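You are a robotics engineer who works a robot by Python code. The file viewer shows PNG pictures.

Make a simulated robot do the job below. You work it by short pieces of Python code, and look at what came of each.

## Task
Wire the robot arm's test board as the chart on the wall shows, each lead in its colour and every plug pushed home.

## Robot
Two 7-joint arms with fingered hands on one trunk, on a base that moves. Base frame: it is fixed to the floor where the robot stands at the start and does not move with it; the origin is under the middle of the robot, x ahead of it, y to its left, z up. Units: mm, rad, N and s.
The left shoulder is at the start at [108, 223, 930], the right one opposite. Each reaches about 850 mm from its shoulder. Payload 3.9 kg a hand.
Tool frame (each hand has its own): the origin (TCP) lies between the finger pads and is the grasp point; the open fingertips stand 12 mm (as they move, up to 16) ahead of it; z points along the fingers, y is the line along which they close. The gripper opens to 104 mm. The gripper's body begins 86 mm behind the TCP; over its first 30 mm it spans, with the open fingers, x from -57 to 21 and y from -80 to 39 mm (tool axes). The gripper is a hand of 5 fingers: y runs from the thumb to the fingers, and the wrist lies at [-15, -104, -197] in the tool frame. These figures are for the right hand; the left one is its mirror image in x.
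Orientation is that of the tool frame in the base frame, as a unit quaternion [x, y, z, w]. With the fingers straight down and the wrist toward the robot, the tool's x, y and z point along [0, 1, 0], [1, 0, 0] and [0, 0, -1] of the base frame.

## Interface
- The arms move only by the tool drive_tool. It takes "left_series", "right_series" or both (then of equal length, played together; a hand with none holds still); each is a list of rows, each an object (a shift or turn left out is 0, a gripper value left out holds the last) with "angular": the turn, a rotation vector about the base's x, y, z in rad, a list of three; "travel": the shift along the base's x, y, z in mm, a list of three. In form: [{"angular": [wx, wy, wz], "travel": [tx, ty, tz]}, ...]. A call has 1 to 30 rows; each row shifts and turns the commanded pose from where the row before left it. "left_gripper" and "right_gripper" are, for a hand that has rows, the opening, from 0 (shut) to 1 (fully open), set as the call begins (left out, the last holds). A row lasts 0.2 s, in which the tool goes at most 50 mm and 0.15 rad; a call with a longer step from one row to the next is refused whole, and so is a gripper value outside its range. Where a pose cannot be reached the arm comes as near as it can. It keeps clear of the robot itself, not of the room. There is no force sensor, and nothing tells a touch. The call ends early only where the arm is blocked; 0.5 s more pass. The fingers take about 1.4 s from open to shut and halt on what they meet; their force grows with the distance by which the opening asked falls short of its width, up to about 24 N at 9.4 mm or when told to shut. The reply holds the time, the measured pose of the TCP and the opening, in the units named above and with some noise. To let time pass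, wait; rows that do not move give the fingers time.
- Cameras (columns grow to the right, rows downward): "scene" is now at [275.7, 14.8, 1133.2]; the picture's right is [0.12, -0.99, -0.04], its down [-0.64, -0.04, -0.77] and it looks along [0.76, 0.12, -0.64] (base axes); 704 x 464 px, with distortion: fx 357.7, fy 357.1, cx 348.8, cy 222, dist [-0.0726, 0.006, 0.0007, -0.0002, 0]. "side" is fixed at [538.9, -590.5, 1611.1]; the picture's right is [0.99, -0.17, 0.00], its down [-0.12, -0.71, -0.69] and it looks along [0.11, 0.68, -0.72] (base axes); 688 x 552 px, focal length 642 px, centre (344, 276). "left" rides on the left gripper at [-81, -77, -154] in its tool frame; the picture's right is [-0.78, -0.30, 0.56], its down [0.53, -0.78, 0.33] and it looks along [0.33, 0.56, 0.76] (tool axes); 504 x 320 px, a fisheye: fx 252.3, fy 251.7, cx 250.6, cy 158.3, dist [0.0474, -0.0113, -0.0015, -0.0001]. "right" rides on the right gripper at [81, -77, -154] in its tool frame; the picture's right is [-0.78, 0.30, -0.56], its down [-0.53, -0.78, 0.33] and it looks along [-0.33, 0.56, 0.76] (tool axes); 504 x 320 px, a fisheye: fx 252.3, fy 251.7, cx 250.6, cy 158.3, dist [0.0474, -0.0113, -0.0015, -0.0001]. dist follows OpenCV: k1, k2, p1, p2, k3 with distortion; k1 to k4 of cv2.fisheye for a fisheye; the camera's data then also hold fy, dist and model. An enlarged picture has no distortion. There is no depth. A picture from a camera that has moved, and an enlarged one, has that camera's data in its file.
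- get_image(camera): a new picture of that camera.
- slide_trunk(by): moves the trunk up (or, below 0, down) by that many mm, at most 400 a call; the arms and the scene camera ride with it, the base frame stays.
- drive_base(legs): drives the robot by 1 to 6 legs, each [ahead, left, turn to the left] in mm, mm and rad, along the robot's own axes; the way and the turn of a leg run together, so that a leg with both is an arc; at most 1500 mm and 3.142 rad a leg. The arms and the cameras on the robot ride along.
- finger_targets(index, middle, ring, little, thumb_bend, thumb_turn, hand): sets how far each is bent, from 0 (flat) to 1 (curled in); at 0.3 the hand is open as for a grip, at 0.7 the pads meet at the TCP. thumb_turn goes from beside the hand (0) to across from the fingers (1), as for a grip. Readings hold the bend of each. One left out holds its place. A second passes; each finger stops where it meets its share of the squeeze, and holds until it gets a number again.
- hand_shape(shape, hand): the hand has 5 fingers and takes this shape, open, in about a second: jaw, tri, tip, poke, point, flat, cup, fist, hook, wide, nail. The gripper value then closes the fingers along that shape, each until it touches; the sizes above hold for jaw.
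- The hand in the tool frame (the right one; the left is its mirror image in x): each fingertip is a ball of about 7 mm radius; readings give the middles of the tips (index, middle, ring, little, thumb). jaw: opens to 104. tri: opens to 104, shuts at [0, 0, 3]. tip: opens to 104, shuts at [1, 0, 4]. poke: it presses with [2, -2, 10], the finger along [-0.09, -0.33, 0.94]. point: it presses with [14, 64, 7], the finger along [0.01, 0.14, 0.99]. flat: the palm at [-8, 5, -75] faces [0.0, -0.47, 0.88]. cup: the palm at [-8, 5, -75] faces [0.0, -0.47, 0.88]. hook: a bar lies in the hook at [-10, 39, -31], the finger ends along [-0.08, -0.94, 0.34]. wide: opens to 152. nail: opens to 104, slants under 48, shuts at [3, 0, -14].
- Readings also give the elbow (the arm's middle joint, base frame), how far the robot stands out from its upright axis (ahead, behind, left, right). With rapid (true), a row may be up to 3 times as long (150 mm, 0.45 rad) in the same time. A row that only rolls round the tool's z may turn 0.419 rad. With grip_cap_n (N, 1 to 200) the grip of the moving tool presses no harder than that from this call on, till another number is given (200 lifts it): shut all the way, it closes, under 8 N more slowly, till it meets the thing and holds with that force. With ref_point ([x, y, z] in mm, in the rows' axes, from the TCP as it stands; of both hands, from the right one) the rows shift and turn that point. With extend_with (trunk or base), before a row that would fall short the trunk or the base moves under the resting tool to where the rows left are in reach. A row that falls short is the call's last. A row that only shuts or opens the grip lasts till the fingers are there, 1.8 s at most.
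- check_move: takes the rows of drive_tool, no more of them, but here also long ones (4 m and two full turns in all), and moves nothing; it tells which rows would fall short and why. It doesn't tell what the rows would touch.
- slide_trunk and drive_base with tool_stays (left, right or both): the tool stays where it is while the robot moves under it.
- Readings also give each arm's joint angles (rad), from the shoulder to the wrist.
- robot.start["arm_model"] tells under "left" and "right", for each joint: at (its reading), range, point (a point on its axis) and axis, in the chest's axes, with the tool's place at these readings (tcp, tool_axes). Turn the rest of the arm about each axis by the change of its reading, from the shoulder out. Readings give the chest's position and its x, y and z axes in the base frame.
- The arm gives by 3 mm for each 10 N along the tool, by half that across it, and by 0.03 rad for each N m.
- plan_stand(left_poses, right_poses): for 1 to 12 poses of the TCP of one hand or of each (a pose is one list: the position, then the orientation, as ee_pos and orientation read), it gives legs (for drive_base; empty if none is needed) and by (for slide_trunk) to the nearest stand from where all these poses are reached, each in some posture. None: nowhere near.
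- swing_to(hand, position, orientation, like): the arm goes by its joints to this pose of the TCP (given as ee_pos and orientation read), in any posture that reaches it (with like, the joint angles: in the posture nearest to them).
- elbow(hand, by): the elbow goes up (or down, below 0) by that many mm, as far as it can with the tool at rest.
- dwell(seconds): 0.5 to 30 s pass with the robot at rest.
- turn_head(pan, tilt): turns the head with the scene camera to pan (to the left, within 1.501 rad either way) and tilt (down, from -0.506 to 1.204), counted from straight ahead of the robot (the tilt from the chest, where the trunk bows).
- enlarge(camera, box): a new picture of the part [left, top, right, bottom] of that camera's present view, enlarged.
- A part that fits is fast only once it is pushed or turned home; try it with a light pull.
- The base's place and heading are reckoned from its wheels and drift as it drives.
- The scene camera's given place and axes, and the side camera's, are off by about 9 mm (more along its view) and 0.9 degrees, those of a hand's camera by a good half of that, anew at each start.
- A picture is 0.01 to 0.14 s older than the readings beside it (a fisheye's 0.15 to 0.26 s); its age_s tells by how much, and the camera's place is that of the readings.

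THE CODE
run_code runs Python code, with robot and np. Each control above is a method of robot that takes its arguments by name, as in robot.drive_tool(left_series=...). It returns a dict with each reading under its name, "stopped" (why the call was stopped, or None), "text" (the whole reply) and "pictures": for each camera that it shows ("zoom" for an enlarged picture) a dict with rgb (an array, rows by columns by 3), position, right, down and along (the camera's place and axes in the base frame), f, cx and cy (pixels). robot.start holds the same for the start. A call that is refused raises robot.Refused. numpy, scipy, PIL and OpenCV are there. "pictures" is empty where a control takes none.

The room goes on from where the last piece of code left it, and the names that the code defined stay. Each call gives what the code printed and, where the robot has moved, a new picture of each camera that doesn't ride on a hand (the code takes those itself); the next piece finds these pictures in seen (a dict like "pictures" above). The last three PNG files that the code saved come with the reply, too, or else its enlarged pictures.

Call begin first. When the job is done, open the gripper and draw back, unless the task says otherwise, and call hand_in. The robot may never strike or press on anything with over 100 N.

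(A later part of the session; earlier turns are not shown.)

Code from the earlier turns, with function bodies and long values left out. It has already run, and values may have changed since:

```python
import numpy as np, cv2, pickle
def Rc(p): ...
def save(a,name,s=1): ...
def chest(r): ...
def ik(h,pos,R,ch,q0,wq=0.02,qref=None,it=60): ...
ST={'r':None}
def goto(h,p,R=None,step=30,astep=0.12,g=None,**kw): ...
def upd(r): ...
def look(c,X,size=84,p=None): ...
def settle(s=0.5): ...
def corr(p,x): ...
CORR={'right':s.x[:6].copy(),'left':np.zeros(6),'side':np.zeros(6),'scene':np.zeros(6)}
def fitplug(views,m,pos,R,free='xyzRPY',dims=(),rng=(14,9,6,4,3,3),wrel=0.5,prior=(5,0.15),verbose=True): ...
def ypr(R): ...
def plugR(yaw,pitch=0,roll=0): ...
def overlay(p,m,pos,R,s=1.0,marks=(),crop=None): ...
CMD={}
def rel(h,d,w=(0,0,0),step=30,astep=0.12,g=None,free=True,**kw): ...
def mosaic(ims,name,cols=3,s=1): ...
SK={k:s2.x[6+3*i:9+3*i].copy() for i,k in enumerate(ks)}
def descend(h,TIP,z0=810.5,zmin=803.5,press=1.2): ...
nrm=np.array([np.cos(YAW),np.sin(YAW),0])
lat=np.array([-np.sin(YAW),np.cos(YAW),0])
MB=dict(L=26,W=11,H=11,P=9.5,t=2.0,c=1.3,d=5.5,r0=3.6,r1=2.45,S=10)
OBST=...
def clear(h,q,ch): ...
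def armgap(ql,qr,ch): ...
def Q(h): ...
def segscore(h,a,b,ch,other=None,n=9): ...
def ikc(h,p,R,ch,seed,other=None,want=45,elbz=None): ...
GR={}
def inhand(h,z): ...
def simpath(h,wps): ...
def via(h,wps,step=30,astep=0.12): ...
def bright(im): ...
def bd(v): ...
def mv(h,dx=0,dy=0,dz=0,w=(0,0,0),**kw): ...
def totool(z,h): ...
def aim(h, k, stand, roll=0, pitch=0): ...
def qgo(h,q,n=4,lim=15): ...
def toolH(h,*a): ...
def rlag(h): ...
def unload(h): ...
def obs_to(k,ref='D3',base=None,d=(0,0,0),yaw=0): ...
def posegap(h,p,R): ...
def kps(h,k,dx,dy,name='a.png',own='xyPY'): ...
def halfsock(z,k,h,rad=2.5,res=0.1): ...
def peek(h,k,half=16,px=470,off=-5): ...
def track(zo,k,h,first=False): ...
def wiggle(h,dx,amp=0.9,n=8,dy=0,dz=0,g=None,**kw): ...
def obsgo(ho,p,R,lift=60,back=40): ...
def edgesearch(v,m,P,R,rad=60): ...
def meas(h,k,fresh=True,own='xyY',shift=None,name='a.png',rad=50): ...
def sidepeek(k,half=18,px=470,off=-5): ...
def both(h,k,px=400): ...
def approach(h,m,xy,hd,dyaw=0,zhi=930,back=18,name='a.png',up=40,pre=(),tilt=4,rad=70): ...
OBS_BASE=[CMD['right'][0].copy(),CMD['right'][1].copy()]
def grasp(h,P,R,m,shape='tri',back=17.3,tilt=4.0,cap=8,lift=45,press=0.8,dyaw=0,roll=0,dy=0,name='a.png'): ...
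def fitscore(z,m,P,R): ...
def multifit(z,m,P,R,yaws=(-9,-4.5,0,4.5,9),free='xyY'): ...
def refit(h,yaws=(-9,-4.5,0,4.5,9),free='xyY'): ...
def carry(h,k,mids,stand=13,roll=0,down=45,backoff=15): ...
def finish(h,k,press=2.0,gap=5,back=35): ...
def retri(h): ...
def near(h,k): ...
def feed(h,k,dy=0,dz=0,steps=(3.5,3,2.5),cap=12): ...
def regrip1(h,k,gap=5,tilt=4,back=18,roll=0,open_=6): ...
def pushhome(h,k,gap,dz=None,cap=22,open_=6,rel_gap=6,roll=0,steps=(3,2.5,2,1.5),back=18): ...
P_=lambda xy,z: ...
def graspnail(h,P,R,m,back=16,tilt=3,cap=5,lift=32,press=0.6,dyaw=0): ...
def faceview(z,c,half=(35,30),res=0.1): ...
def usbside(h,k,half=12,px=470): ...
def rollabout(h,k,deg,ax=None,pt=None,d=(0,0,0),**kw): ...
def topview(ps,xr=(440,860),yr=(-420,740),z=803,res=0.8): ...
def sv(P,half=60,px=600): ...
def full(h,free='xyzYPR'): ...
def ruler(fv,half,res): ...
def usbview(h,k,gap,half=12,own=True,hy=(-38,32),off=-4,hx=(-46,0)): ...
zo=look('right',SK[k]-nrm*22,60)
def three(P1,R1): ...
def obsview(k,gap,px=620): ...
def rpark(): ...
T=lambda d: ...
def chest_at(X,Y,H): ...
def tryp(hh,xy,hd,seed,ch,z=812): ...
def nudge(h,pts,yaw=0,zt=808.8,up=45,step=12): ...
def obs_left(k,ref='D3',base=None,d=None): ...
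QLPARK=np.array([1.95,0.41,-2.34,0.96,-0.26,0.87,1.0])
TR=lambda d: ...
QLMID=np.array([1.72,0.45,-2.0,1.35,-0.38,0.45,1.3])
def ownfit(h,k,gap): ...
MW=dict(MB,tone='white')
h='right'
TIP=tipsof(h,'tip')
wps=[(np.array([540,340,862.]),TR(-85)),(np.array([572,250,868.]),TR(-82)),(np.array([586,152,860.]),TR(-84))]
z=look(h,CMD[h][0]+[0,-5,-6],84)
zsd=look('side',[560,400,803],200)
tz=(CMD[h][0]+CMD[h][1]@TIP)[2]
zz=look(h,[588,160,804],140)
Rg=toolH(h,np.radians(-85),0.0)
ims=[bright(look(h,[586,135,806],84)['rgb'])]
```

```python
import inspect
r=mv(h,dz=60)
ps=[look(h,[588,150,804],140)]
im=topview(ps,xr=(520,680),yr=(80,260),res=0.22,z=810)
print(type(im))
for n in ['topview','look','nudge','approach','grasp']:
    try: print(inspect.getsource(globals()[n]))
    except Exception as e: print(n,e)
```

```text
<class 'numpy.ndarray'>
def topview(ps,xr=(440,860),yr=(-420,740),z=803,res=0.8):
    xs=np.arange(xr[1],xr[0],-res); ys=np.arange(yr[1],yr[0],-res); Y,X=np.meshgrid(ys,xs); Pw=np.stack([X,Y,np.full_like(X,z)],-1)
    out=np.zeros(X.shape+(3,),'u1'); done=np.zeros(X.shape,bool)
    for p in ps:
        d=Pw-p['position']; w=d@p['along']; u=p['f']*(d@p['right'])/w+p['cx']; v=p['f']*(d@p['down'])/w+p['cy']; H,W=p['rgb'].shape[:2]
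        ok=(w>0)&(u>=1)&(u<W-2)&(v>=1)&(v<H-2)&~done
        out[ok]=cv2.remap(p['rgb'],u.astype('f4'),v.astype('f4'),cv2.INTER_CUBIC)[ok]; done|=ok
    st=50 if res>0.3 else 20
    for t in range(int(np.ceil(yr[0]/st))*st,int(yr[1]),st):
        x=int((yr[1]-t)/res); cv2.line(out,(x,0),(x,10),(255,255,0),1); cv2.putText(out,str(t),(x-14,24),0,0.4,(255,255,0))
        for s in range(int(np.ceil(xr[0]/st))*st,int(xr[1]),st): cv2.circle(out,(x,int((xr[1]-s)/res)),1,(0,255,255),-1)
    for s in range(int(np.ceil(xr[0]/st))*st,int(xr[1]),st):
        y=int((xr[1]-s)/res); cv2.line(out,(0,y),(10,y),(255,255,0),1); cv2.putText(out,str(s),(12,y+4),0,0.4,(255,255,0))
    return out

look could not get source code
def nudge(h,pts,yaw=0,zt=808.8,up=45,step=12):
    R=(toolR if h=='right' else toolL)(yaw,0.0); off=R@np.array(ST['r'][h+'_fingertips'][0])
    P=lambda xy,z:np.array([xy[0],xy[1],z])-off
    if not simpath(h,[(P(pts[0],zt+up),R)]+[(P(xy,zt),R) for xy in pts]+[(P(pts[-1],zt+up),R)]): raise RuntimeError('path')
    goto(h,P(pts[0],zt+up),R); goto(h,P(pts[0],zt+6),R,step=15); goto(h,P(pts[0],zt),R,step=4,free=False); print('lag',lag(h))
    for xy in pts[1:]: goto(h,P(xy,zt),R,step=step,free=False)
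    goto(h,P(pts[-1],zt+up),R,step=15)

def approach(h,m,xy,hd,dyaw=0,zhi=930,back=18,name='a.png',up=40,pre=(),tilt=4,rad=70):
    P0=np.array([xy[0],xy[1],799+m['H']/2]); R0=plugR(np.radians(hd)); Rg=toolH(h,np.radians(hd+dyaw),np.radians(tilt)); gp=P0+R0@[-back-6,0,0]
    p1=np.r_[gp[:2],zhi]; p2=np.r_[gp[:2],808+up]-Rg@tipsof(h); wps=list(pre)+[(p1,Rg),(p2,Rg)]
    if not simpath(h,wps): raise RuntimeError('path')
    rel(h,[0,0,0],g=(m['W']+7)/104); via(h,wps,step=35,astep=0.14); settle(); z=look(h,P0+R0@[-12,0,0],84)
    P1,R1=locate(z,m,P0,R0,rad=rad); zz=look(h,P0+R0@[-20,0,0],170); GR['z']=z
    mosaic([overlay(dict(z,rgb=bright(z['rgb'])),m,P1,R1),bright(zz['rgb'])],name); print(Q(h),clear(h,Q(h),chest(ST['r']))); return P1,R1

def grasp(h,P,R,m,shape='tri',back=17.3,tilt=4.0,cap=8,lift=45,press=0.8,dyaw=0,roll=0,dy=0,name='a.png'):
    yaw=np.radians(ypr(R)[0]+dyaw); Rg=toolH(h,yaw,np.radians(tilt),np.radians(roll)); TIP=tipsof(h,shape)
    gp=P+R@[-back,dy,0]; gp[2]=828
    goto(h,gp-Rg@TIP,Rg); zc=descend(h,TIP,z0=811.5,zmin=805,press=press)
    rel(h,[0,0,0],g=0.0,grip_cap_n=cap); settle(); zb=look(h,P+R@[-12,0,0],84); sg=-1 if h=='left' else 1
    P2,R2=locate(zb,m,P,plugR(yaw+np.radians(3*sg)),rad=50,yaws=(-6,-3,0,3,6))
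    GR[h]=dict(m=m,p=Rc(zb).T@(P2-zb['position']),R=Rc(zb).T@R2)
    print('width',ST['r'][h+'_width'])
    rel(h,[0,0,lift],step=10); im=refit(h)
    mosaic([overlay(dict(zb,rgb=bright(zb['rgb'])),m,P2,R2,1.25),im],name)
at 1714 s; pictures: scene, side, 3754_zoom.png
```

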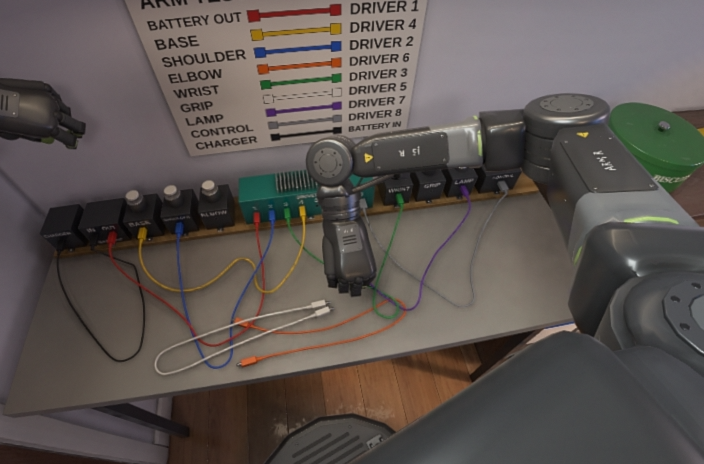

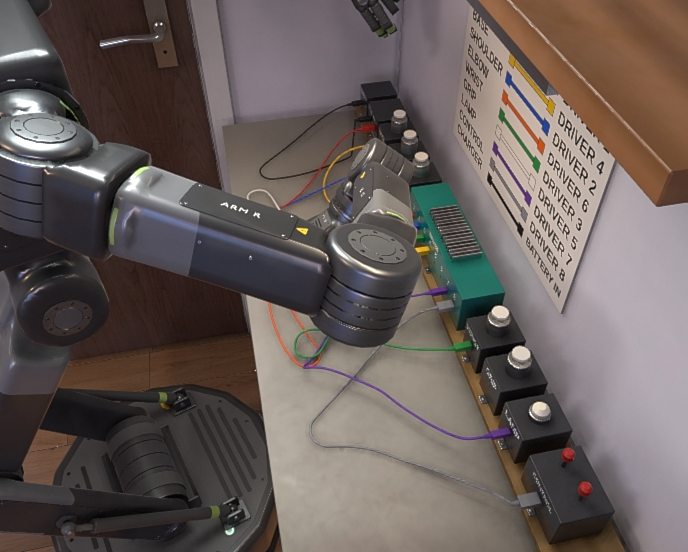

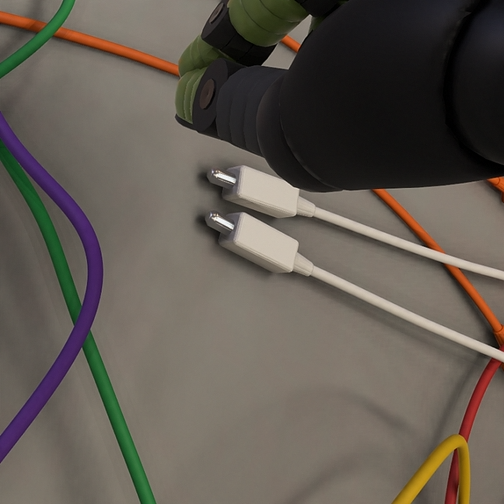

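```python
from PIL import Image
print(MW, MB)
z=ps[0]
Image.fromarray(bright(im)).save('a.png')
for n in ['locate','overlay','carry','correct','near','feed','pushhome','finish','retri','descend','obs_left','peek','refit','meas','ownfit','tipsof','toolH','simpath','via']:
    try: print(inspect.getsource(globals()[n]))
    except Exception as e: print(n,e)
```

```text
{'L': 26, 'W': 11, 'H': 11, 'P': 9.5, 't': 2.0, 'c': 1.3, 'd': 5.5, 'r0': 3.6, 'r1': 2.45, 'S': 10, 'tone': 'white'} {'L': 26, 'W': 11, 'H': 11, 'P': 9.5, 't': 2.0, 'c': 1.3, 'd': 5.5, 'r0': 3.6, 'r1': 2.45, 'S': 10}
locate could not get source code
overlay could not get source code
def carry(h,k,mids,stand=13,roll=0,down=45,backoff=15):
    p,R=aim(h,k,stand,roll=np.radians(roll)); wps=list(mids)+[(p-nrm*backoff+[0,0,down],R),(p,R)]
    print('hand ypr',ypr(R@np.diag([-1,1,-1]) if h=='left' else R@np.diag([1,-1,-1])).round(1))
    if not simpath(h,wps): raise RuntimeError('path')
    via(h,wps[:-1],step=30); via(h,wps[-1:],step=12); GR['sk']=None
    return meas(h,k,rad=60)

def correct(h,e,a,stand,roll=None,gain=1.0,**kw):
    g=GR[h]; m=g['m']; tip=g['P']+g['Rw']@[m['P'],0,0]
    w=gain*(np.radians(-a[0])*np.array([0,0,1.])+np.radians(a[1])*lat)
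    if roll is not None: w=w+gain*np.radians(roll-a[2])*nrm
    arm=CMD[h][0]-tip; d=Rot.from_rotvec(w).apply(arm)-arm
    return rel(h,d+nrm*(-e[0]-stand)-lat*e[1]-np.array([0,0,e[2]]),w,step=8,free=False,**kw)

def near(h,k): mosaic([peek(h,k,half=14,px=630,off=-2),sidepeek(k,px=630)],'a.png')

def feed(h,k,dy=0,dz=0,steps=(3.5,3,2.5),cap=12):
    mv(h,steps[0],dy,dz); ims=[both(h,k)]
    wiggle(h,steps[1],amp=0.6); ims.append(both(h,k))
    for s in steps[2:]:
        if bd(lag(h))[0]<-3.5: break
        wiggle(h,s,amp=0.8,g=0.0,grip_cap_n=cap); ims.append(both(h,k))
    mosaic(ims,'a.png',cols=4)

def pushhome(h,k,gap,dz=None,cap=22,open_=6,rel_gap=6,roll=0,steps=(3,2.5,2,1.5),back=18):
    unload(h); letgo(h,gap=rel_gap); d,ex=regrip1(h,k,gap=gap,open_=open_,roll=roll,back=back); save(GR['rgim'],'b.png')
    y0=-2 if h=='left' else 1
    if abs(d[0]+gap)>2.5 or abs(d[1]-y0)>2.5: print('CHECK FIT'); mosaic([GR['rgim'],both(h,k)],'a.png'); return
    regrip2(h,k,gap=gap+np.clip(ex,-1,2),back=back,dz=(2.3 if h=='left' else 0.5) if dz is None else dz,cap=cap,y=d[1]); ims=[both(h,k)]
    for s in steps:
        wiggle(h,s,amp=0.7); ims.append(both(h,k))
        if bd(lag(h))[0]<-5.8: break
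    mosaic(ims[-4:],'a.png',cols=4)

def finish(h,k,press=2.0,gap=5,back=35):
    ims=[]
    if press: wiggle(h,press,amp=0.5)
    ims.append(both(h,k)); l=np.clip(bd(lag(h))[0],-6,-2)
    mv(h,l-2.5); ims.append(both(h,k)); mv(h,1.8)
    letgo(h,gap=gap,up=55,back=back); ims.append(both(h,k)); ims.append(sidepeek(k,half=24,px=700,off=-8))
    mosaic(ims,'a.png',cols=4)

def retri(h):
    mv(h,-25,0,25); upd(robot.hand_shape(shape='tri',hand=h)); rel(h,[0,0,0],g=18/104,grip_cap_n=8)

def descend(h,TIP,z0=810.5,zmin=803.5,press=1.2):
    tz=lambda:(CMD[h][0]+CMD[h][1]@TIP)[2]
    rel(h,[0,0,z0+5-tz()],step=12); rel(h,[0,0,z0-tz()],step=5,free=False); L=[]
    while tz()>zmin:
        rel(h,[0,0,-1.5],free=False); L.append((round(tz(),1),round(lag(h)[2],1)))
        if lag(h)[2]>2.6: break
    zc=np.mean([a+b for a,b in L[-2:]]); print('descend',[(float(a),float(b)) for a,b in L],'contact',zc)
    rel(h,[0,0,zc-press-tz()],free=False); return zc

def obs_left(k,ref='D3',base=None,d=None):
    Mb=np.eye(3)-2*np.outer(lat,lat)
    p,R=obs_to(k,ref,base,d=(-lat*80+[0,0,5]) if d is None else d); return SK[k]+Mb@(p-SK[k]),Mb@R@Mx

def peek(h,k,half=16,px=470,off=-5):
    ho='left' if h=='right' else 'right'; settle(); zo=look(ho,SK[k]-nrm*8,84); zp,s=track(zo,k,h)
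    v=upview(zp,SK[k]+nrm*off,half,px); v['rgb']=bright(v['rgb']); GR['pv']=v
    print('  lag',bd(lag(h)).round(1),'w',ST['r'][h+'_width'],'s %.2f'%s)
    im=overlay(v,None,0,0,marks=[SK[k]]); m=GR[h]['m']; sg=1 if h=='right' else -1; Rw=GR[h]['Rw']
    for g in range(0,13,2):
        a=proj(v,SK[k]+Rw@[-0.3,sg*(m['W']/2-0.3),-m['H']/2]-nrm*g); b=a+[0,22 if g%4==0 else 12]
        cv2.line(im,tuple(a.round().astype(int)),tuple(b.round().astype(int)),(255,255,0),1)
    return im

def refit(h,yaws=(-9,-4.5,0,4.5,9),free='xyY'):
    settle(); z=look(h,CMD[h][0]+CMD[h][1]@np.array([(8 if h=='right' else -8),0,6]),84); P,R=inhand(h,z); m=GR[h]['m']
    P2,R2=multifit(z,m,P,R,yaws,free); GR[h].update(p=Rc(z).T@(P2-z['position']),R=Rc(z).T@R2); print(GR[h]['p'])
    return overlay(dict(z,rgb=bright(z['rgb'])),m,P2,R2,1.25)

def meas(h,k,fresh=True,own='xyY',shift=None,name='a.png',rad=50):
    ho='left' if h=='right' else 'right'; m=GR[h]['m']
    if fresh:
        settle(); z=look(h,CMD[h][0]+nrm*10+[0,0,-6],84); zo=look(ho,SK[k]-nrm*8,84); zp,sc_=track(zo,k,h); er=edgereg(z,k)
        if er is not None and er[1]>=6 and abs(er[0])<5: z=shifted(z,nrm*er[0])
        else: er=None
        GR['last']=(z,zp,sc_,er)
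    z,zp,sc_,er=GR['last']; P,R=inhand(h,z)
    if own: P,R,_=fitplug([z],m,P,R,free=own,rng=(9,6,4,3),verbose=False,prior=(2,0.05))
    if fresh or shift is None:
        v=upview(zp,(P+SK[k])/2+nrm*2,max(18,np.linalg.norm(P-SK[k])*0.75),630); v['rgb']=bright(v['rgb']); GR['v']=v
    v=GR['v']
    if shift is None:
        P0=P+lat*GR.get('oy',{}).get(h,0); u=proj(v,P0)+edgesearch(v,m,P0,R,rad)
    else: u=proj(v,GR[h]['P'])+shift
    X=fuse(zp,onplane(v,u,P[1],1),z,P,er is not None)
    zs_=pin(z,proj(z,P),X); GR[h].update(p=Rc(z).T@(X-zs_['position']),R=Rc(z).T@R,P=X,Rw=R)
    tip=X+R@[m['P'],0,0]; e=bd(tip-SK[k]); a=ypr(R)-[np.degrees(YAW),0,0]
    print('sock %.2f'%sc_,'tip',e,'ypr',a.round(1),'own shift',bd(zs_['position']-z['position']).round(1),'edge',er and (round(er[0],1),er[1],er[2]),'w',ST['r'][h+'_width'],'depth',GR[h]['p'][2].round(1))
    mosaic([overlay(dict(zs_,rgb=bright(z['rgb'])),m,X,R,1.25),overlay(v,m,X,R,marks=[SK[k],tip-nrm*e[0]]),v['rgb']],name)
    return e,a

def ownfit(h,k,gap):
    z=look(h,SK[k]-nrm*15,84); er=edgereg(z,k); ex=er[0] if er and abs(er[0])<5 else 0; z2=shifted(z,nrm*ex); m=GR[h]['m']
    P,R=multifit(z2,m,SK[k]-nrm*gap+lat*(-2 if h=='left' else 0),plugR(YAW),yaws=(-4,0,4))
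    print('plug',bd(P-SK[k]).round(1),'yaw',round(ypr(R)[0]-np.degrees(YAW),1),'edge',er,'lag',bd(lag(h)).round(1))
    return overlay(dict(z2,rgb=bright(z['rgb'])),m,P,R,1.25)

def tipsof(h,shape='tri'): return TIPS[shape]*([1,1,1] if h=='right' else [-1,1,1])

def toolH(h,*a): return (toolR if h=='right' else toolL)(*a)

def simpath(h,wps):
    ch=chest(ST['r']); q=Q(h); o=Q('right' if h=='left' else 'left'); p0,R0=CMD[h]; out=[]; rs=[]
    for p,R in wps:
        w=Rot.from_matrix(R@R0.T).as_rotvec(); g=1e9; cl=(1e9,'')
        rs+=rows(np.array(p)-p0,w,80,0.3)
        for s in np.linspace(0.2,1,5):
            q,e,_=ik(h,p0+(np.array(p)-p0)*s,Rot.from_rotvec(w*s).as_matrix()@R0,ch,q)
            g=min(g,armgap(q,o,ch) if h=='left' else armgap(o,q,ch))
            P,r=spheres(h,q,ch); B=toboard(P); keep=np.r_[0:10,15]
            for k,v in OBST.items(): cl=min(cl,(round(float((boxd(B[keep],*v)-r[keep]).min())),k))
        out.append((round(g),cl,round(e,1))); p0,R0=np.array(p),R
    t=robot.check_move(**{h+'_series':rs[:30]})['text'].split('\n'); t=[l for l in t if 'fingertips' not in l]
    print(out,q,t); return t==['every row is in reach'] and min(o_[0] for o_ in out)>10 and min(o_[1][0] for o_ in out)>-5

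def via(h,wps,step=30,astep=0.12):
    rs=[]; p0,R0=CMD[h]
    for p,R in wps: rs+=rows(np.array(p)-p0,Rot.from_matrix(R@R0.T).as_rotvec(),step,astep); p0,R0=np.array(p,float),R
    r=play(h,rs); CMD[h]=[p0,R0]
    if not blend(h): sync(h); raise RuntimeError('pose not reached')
at 1714 s; pictures: a.png
```

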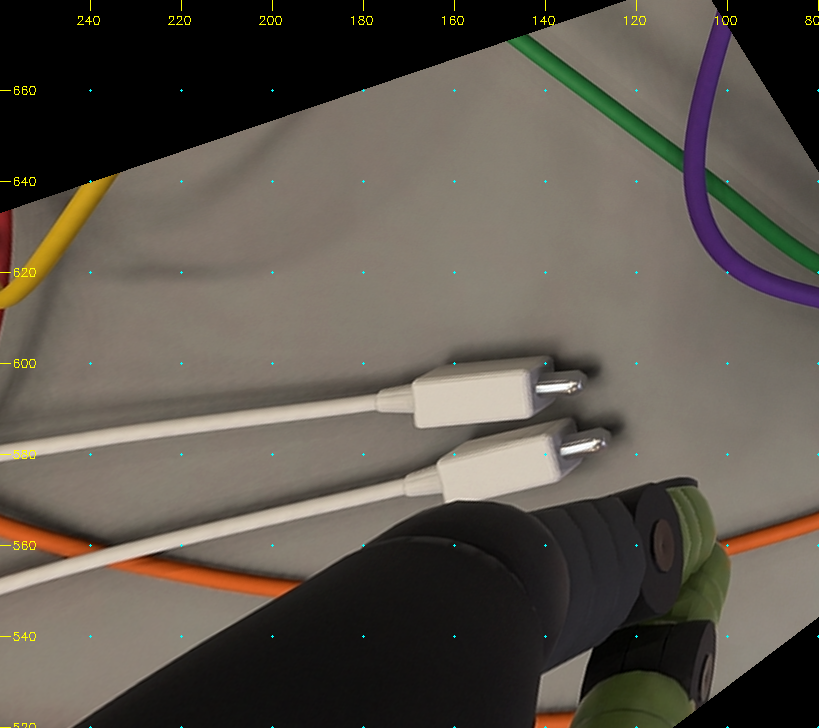

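```python
upd(robot.hand_shape(shape='poke',hand=h)); settle()
print(ST['r'][h+'_fingertips'])
nudge(h,[(579.5,196),(582,178),(590,163),(610,156)],yaw=np.radians(-80),up=50)
settle()
ps=[look(h,[598,150,804],140)]
im=topview(ps,xr=(520,680),yr=(80,260),res=0.22,z=810); Image.fromarray(bright(im)).save('a.png')
```

```text
[[1.0, 6.7, 5.7], [-8.4, -3.6, -47.0], [-25.1, -6.9, -54.5], [-36.3, -8.7, -61.8], [12.7, 5.2, -37.5]]
[(203, (118, 'table'), np.float64(0.0)), (206, (68, 'table'), np.float64(0.0)), (223, (68, 'table'), np.float64(0.0)), (237, (68, 'table'), np.float64(0.0)), (247, (68, 'table'), np.float64(0.1)), (233, (78, 'table'), np.float64(0.0))] [ 1.27  0.52 -1.64  1.47 -1.24  1.61  1.1 ] ['every row is in reach']
lag [-0.42  0.15 -0.2 ]
at 1725 s; pictures: scene, side, a.png
```

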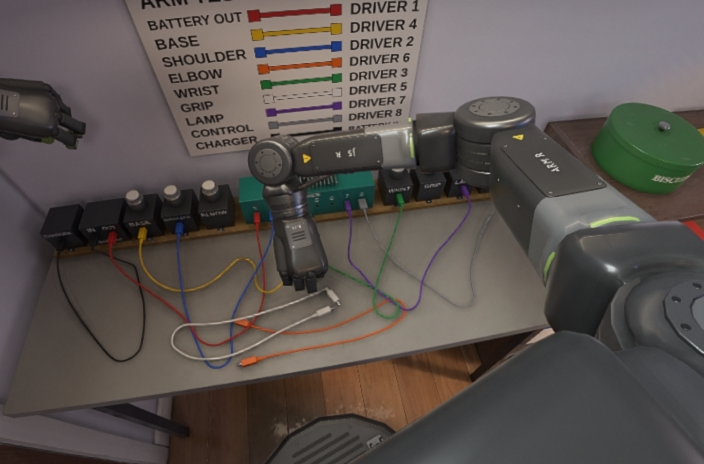

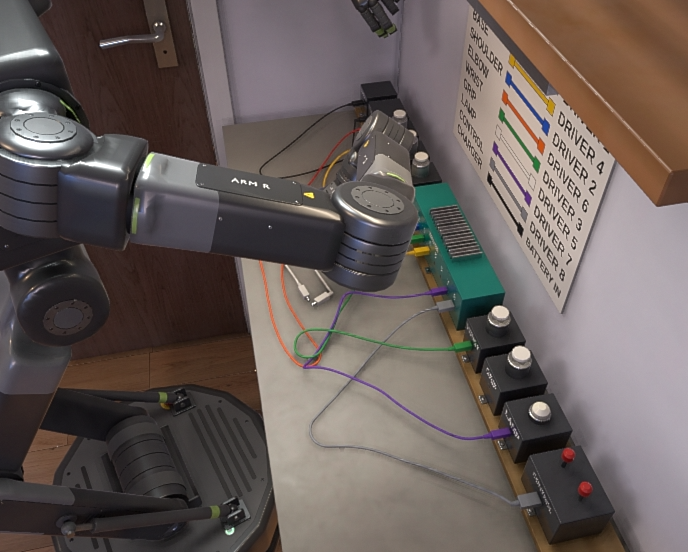

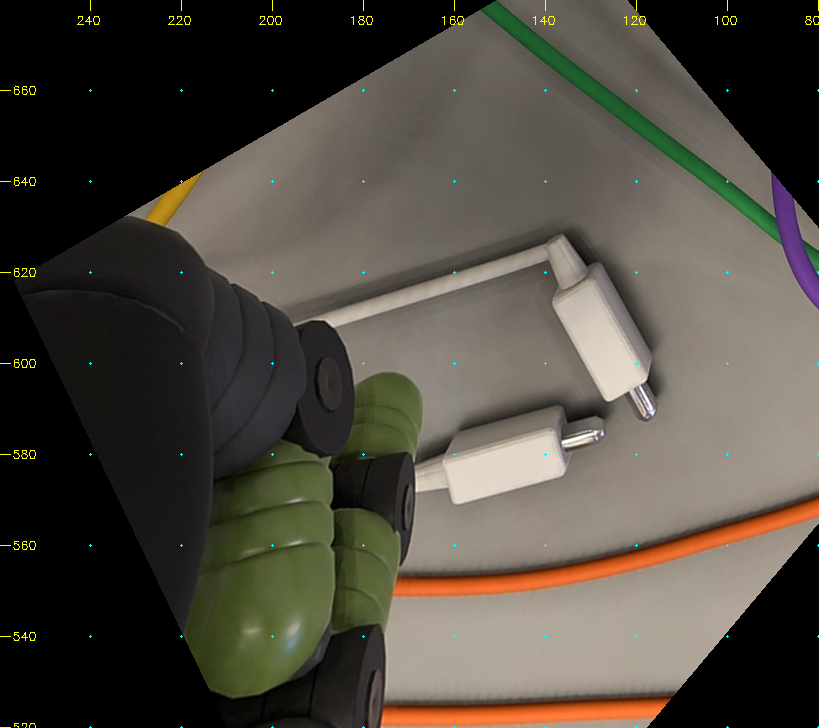

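```python
mv(h,dz=15)
upd(robot.hand_shape(shape='tri',hand=h)); rel(h,[0,0,0],g=18/104,grip_cap_n=8)
m=MW
P1,R1=approach(h,m,(584,134),-75,zhi=890)
print(P1,ypr(R1))
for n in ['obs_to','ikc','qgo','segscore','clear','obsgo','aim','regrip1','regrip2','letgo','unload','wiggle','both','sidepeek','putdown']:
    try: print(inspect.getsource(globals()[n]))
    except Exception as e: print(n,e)
```

```text
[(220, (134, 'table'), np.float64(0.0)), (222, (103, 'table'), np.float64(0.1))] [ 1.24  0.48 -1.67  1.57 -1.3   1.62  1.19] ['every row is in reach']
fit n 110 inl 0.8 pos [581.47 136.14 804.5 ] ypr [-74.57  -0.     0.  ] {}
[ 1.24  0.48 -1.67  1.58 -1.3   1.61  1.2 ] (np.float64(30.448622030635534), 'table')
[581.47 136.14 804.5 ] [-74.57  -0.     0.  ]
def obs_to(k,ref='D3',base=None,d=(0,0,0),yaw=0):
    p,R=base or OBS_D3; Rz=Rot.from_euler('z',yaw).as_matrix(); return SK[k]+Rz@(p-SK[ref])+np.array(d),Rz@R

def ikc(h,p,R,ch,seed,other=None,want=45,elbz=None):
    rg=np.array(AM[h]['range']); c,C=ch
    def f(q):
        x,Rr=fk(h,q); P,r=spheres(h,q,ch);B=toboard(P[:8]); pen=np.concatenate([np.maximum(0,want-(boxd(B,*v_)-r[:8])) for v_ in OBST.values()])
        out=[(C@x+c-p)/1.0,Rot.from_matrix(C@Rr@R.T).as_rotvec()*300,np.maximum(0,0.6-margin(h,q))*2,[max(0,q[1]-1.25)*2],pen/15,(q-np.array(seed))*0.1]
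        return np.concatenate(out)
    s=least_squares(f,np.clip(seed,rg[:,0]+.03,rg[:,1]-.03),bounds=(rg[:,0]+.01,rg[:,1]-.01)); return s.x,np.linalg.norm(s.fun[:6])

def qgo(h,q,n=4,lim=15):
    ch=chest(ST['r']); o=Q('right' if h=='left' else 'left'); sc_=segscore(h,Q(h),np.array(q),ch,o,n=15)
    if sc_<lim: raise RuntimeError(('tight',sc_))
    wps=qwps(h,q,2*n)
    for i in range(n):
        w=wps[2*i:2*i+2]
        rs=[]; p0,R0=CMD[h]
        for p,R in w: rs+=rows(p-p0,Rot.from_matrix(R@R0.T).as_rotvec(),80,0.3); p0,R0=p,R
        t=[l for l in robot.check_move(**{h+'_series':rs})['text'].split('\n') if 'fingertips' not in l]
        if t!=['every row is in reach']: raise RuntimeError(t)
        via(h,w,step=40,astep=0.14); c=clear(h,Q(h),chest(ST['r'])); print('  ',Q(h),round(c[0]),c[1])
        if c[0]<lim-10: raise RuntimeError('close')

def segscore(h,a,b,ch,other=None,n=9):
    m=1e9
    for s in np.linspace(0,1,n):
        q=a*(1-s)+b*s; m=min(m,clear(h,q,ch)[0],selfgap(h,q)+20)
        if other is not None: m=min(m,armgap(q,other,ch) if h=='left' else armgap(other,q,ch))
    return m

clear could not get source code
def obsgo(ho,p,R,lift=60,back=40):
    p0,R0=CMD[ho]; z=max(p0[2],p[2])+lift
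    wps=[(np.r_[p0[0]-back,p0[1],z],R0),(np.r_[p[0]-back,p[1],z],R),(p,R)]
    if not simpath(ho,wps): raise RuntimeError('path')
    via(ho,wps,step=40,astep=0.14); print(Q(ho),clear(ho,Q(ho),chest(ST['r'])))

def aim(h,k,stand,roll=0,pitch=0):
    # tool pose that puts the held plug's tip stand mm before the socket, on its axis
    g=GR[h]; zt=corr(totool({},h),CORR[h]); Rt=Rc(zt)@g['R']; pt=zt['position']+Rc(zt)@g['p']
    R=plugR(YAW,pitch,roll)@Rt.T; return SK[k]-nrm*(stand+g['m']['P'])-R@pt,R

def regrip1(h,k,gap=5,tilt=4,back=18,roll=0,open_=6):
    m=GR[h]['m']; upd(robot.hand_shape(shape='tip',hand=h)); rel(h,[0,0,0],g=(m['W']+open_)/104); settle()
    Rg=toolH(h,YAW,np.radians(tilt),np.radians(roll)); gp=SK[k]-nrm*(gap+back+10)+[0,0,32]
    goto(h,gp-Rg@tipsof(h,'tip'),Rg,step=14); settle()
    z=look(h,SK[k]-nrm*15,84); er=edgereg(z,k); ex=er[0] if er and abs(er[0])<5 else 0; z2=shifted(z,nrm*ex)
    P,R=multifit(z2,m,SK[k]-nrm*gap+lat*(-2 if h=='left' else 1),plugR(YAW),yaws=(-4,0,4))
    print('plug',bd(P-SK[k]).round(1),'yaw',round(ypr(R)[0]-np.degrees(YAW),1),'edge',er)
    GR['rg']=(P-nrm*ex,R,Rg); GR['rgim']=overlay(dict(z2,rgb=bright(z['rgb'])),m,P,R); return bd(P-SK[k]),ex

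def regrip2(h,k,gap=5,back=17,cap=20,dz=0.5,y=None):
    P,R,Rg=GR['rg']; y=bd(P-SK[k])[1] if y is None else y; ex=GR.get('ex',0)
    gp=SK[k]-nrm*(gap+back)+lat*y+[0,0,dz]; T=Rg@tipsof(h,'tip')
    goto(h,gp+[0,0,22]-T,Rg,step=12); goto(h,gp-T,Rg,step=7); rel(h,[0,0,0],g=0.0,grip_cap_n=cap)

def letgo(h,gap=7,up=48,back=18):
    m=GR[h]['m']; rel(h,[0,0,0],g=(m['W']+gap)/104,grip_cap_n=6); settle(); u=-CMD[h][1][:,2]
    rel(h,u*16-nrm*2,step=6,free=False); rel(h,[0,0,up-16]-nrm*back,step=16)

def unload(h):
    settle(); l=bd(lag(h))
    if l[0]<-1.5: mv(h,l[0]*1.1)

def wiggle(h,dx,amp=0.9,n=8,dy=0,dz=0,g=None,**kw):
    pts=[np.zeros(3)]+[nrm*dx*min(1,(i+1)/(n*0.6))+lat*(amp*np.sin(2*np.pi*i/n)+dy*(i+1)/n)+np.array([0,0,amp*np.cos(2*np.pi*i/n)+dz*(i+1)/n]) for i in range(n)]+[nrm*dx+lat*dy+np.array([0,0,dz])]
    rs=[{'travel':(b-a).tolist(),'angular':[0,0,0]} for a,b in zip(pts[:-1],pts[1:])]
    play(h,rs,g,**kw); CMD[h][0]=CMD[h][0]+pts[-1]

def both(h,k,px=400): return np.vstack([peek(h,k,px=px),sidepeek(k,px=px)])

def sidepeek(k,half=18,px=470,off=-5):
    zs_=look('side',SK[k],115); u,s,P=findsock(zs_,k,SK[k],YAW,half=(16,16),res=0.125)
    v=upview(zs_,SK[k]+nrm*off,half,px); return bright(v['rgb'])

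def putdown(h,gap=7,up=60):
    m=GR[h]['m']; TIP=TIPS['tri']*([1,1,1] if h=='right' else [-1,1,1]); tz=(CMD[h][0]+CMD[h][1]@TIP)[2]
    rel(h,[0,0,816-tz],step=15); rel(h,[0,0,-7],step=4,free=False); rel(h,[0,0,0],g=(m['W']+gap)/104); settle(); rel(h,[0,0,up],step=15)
at 1731 s; pictures: scene, side, a.png
```

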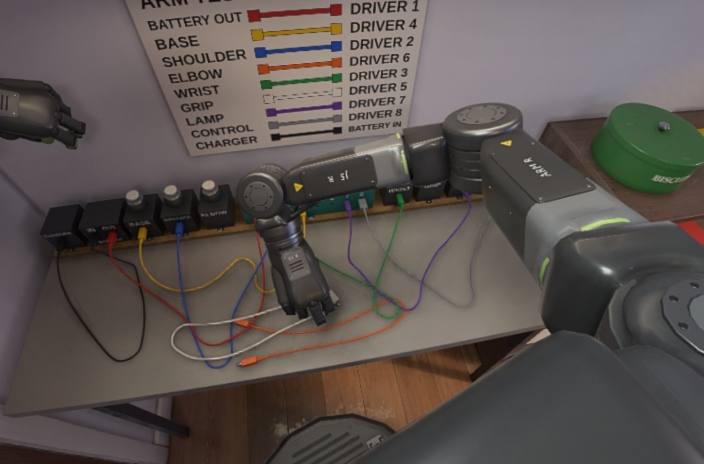

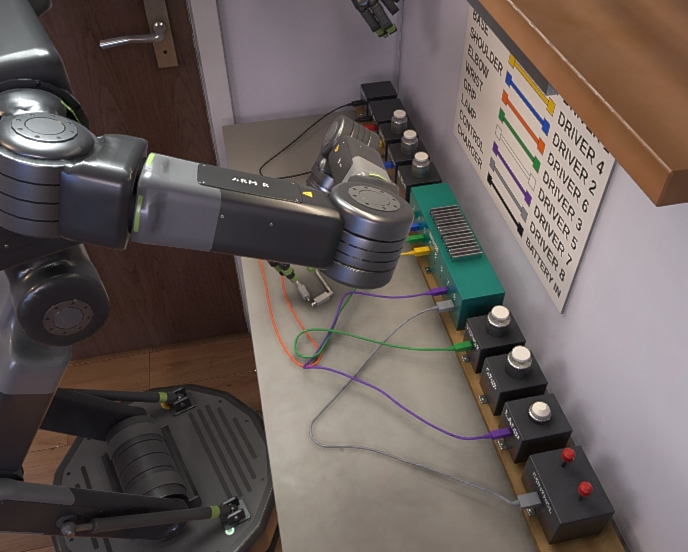

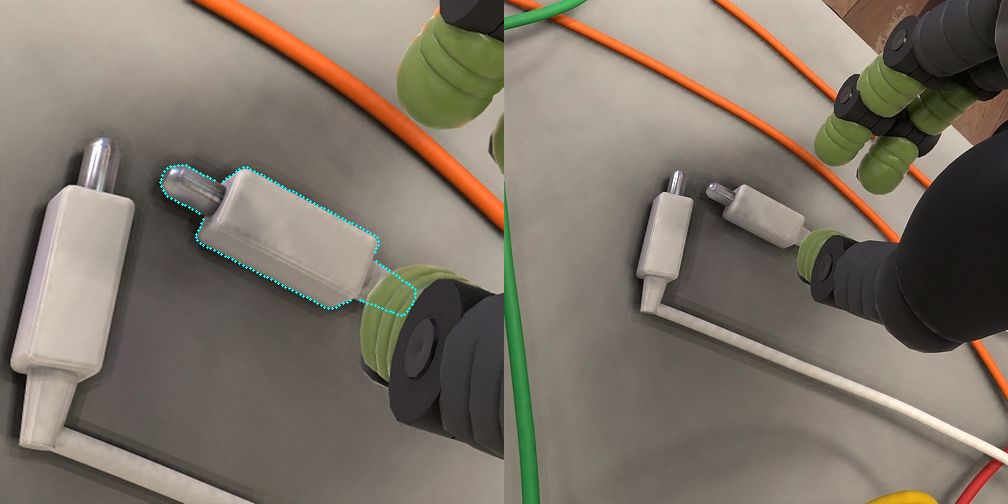

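```python
grasp(h,P1,R1,m,back=17.3,tilt=4)
ch=chest(ST['r']); k='D5'
print('left now',Q('left'),QLMID,QLPARK)
for nm,(po,Ro) in dict(far=obs_left(k),base=obs_left(k,'BASE',OBS_BASE,d=-lat*15+[0,0,5]),base2=obs_left(k,'BASE',OBS_BASE,d=-lat*40+[0,0,5])).items():
    q,e=ikc('left',po,Ro,ch,[1.2,0.2,-1.6,1.5,-0.4,-0.2,1.4],want=70)
    pr,Rr=aim(h,k,12); qr,er,_=ik(h,pr,Rr,ch,Q(h))
    print(nm,po.round(),q.round(2),round(e,2),clear('left',q,ch),'gap',round(armgap(q,qr,ch)),qr.round(2),er)
```

```text
descend [(810.0, -0.2), (808.5, 1.0), (807.0, 1.9), (805.5, 2.8)] contact 808.5999999999999
fit n 60 inl 0.89 pos [576.42 137.04 804.5 ] ypr [-66.38  -0.     0.  ] {}
width 5.6
multifit 62 [575.86 136.99 847.31] [-70.    0.1   0.1]
[-16.28  21.03 194.88]
left now [ 1.79  0.52 -1.89  0.99 -0.78  0.96  1.24] [ 1.72  0.45 -2.    1.35 -0.38  0.45  1.3 ] [ 1.95  0.41 -2.34  0.96 -0.26  0.87  1.  ]
far [726. 432. 888.] [ 1.61  0.48 -2.56  1.3   1.24  0.71  0.43] 0.03 (np.float64(39.79800577438321), 'boxes') gap 140 [ 1.41  0.28 -1.91  1.16 -1.79  1.77 -0.22] 0.07806062421589327
base [731. 400. 917.] [ 0.57  0.35 -0.42  1.24 -1.31  0.96  1.76] 0.0 (np.float64(47.332660946730485), 'boxes') gap 99 [ 1.41  0.28 -1.91  1.16 -1.79  1.77 -0.22] 0.07806062421589327
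base2 [731. 425. 917.] [ 0.58  0.34 -0.35  1.18 -1.32  1.04  1.73] 0.0 (np.float64(47.33266877551678), 'boxes') gap 120 [ 1.41  0.28 -1.91  1.16 -1.79  1.77 -0.22] 0.07806062421589327
at 1740 s; pictures: scene, side, a.png
```

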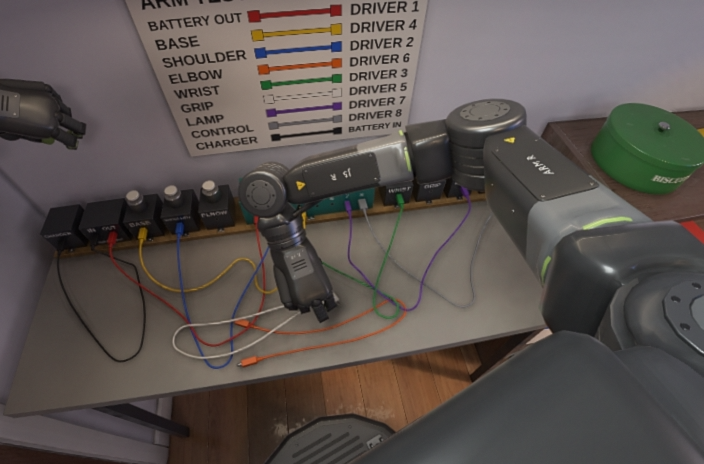

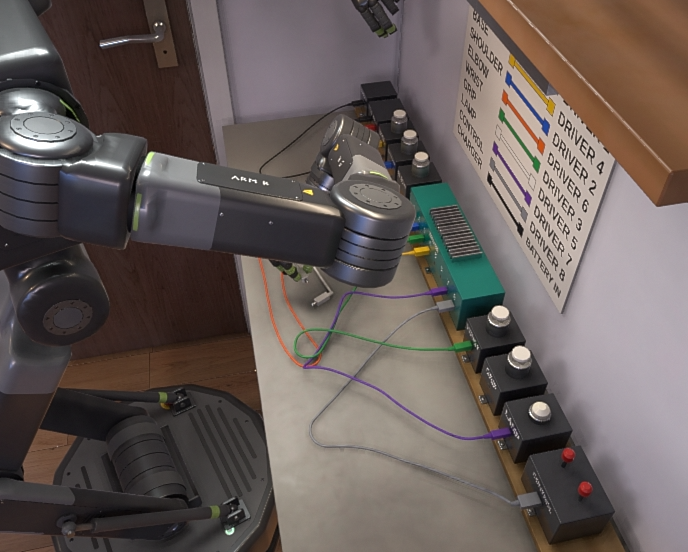

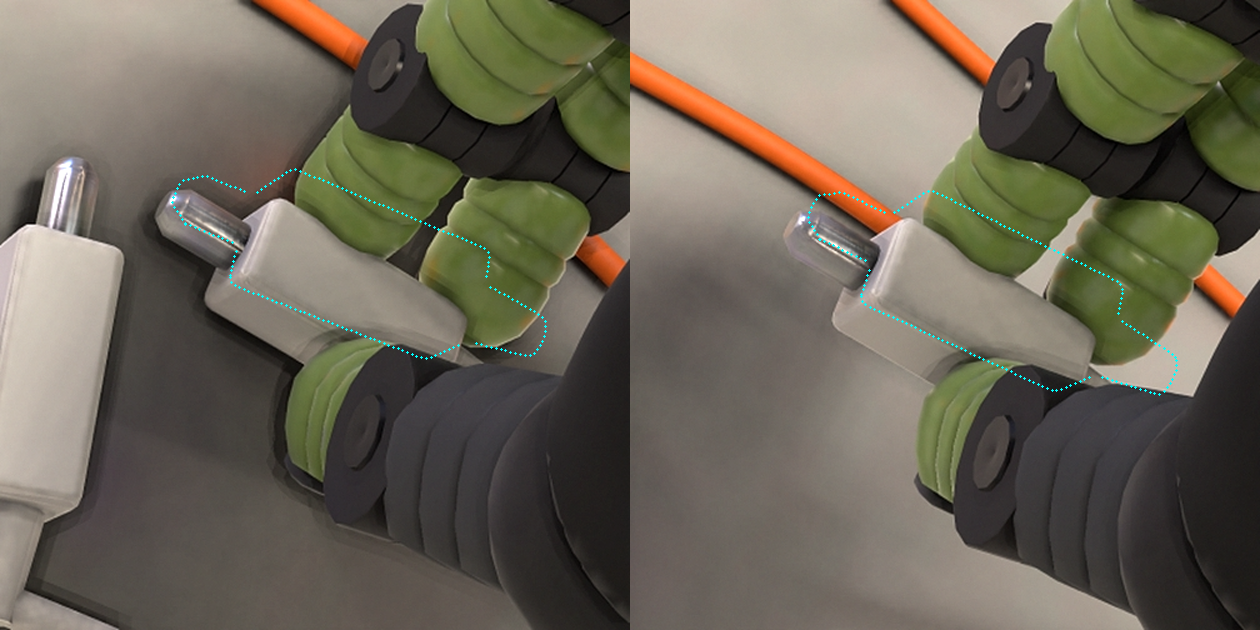

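```python
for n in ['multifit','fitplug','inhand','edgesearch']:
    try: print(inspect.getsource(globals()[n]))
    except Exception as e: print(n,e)
z=look(h,CMD[h][0]+CMD[h][1]@np.array([8,0,6]),84); P,R=inhand(h,z)
ims=[]
for d in ([4.5,0,0],[5,-1,0]):
    P2,R2,info=fitplug([z],m,P+d,plugR(np.radians(-74)),free='xyY',rng=(9,6,4,3),verbose=True)
    ims.append(overlay(dict(z,rgb=bright(z['rgb'])),m,P2,R2,1.25))
mosaic(ims,'a.png')
```

```text
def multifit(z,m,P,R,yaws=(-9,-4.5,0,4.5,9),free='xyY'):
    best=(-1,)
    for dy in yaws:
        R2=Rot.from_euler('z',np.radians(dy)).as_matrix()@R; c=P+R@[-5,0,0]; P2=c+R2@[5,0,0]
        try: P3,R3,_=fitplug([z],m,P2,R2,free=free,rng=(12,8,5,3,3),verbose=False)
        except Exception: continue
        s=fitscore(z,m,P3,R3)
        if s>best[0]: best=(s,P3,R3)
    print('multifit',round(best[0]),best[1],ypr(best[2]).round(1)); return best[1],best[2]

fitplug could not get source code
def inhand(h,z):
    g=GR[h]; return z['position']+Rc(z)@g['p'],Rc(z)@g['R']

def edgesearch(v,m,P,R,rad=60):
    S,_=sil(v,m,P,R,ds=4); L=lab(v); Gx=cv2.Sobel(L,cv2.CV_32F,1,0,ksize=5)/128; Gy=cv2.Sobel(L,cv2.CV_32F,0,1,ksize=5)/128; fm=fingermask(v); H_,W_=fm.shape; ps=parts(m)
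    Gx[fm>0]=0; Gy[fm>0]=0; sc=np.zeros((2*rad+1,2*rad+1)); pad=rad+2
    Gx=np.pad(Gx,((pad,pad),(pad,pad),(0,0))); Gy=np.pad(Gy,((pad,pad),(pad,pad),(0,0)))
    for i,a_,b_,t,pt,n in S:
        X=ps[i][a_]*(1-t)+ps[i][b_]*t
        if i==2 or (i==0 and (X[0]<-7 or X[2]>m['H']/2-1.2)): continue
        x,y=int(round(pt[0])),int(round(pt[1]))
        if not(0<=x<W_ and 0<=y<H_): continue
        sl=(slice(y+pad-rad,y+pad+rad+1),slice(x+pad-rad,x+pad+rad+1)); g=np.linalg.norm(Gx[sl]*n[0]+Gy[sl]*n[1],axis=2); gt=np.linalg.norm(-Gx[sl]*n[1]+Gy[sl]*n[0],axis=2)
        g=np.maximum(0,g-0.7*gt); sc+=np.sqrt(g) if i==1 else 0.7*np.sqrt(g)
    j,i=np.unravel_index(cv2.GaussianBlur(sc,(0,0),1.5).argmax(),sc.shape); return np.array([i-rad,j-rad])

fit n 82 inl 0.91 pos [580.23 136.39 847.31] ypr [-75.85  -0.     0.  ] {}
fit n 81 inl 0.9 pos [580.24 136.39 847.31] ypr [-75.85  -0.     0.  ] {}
at 1740 s; pictures: a.png
```

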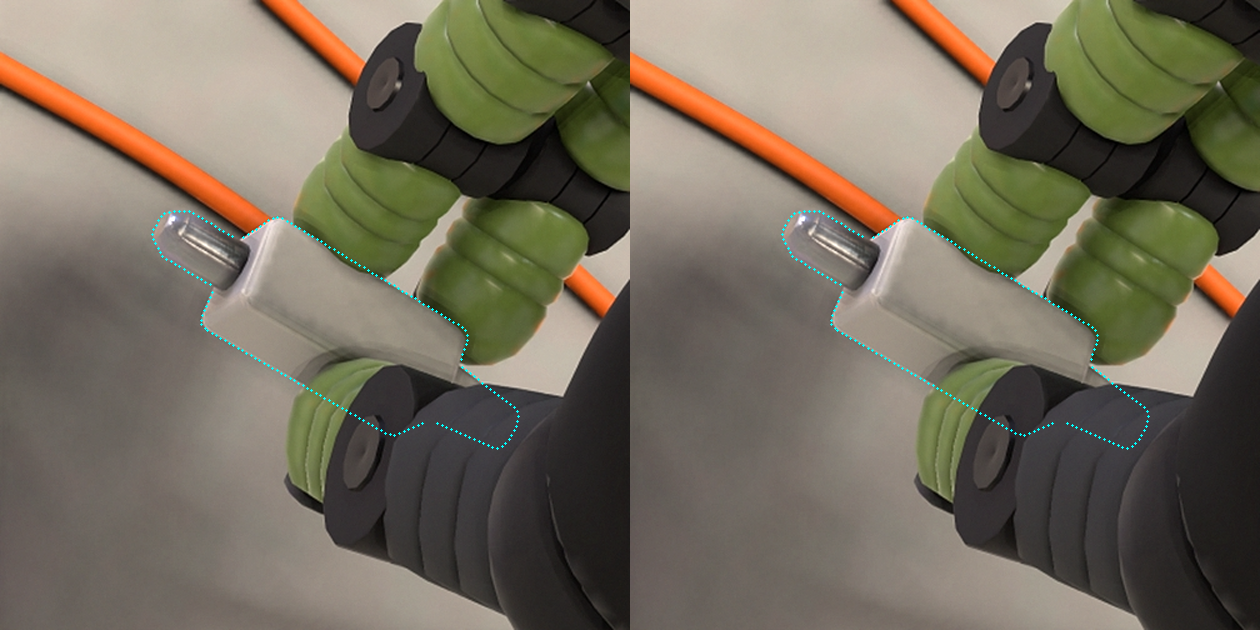

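```python
GR[h].update(p=Rc(z).T@(P2-z['position']),R=Rc(z).T@R2); print(GR[h]['p'])
ch=chest(ST['r']); k='D5'; o=Q('right')
print(OBST)
for nm,(po,Ro) in dict(far=obs_left(k),base=obs_left(k,'BASE',OBS_BASE,d=-lat*15+[0,0,5]),base2=obs_left(k,'BASE',OBS_BASE,d=-lat*40+[0,0,5])).items():
    for seed in ([1.2,0.2,-1.6,1.5,-0.4,-0.2,1.4],Q('left'),[1.61,0.48,-2.56,1.3,1.24,0.71,0.43]):
        qv,e=ikc('left',po+[-15,0,60],Ro,ch,seed,want=70)
        q,e2,_=ik('left',po,Ro,ch,qv)
        print(nm,qv.round(2),round(e,2),'seg',round(segscore('left',Q('left'),qv,ch,o,n=15)),q.round(2),round(e2,2),clear('left',q,ch))
    c=corr(totool({},'left'),CORR['left']); cp=po+Ro@c['position']; print('  cam rel',bd(cp-SK[k]).round())
```

```text
[-18.88  23.3  192.13]
{'table': ([-322, -420, 760], [110, 725, 800]), 'boxes': ([-2, -340, 790], [110, 720, 888]), 'knobs': ([20, -320, 790], [60, 560, 912]), 'back': ([105, -2000, 0], [500, 2000, 2000]), 'left': ([-2000, 752, 0], [500, 1000, 2000]), 'handle': ([-560, 690, 985], [-390, 800, 1060]), 'cab': ([-215, -1400, 0], [110, -420, 925]), 'shelf': ([-130, -600, 1400], [110, 800, 1460]), 'leg': ([-320, 660, 0], [-270, 720, 770]), 'tin': ([-200, -720, 900], [60, -440, 1030])}
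far [ 1.78  0.58 -2.56  1.5   1.22  0.62  0.44] 0.09 seg 39 [ 1.6   0.49 -2.53  1.3   1.22  0.7   0.44] 0.0 (np.float64(39.8262177074122), 'boxes')
far [ 1.78  0.58 -2.56  1.5   1.22  0.62  0.44] 0.09 seg 39 [ 1.6   0.49 -2.53  1.3   1.22  0.7   0.44] 0.0 (np.float64(39.82621770599671), 'boxes')
far [ 1.78  0.58 -2.56  1.5   1.22  0.62  0.44] 0.09 seg 39 [ 1.6   0.49 -2.53  1.3   1.22  0.7   0.44] 0.0 (np.float64(39.82621770725867), 'boxes')
  cam rel [-246.  347.  123.]
base [ 1.76  0.53 -2.56  1.45  1.21  0.82  0.45] 0.06 seg 50 [ 1.58  0.44 -2.54  1.24  1.2   0.9   0.46] 0.0 (np.float64(47.33337859905228), 'boxes')
base [ 1.76  0.53 -2.56  1.45  1.21  0.82  0.45] 0.06 seg 50 [ 1.58  0.44 -2.54  1.24  1.2   0.9   0.46] 0.0 (np.float64(47.33337859757803), 'boxes')
base [ 1.76  0.53 -2.56  1.45  1.21  0.82  0.45] 0.06 seg 50 [ 1.58  0.44 -2.54  1.24  1.2   0.9   0.46] 0.0 (np.float64(47.33337859857744), 'boxes')
  cam rel [-242.  342.  124.]
base2 [ 1.75  0.56 -2.56  1.39  1.13  0.86  0.52] 0.09 seg 42 [ 1.56  0.47 -2.53  1.18  1.13  0.93  0.52] 0.0 (np.float64(47.333487497423505), 'boxes')
base2 [ 1.75  0.56 -2.56  1.39  1.13  0.86  0.52] 0.09 seg 42 [ 1.56  0.47 -2.53  1.18  1.13  0.93  0.52] 0.0 (np.float64(47.33348749548037), 'boxes')
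base2 [ 1.75  0.56 -2.56  1.39  1.13  0.86  0.52] 0.09 seg 42 [ 1.56  0.47 -2.53  1.18  1.13  0.93  0.52] 0.0 (np.float64(47.333487496664716), 'boxes')
  cam rel [-242.  367.  124.]
at 1740 s; pictures: none, as the robot has not moved
```

```python
po,Ro=obs_left(k,'BASE',OBS_BASE,d=-lat*15+[0,0,5])
qv,e=ikc('left',po+[-15,0,60],Ro,ch,Q('left'),want=70)
qgo('left',qv,4,lim=28)
if simpath('left',[(po,Ro)]): via('left',[(po,Ro)],step=20)
print(Q('left'),clear('left',Q('left'),chest(ST['r'])))
settle(); zo=look('left',SK[k]-nrm*8,84); print(bd(zo['position']-SK[k]))
Image.fromarray(bright(zo['rgb'])).save('a.png')
```

```text
[ 1.64  0.57 -1.76  1.12 -0.59  0.97  1.2 ] 46 left
   [ 1.48  0.62 -1.66  1.24 -0.41  0.9   1.22] 34 left
   [ 1.31  0.69 -1.56  1.35 -0.25  0.74  1.24] 23 left
   [ 1.14  0.78 -1.49  1.46 -0.12  0.48  1.28] 4 handle
Traceback (most recent call last):
  File "code340", line 3, in <module>
    qgo('left',qv,4,lim=28)
    ~~~^^^^^^^^^^^^^^^^^^^^
  File "code136", line 12, in qgo
    if c[0]<lim-10: raise RuntimeError('close')
                    ^^^^^^^^^^^^^^^^^^^^^^^^^^^
RuntimeError: close
at 1745 s; pictures: scene, side
```

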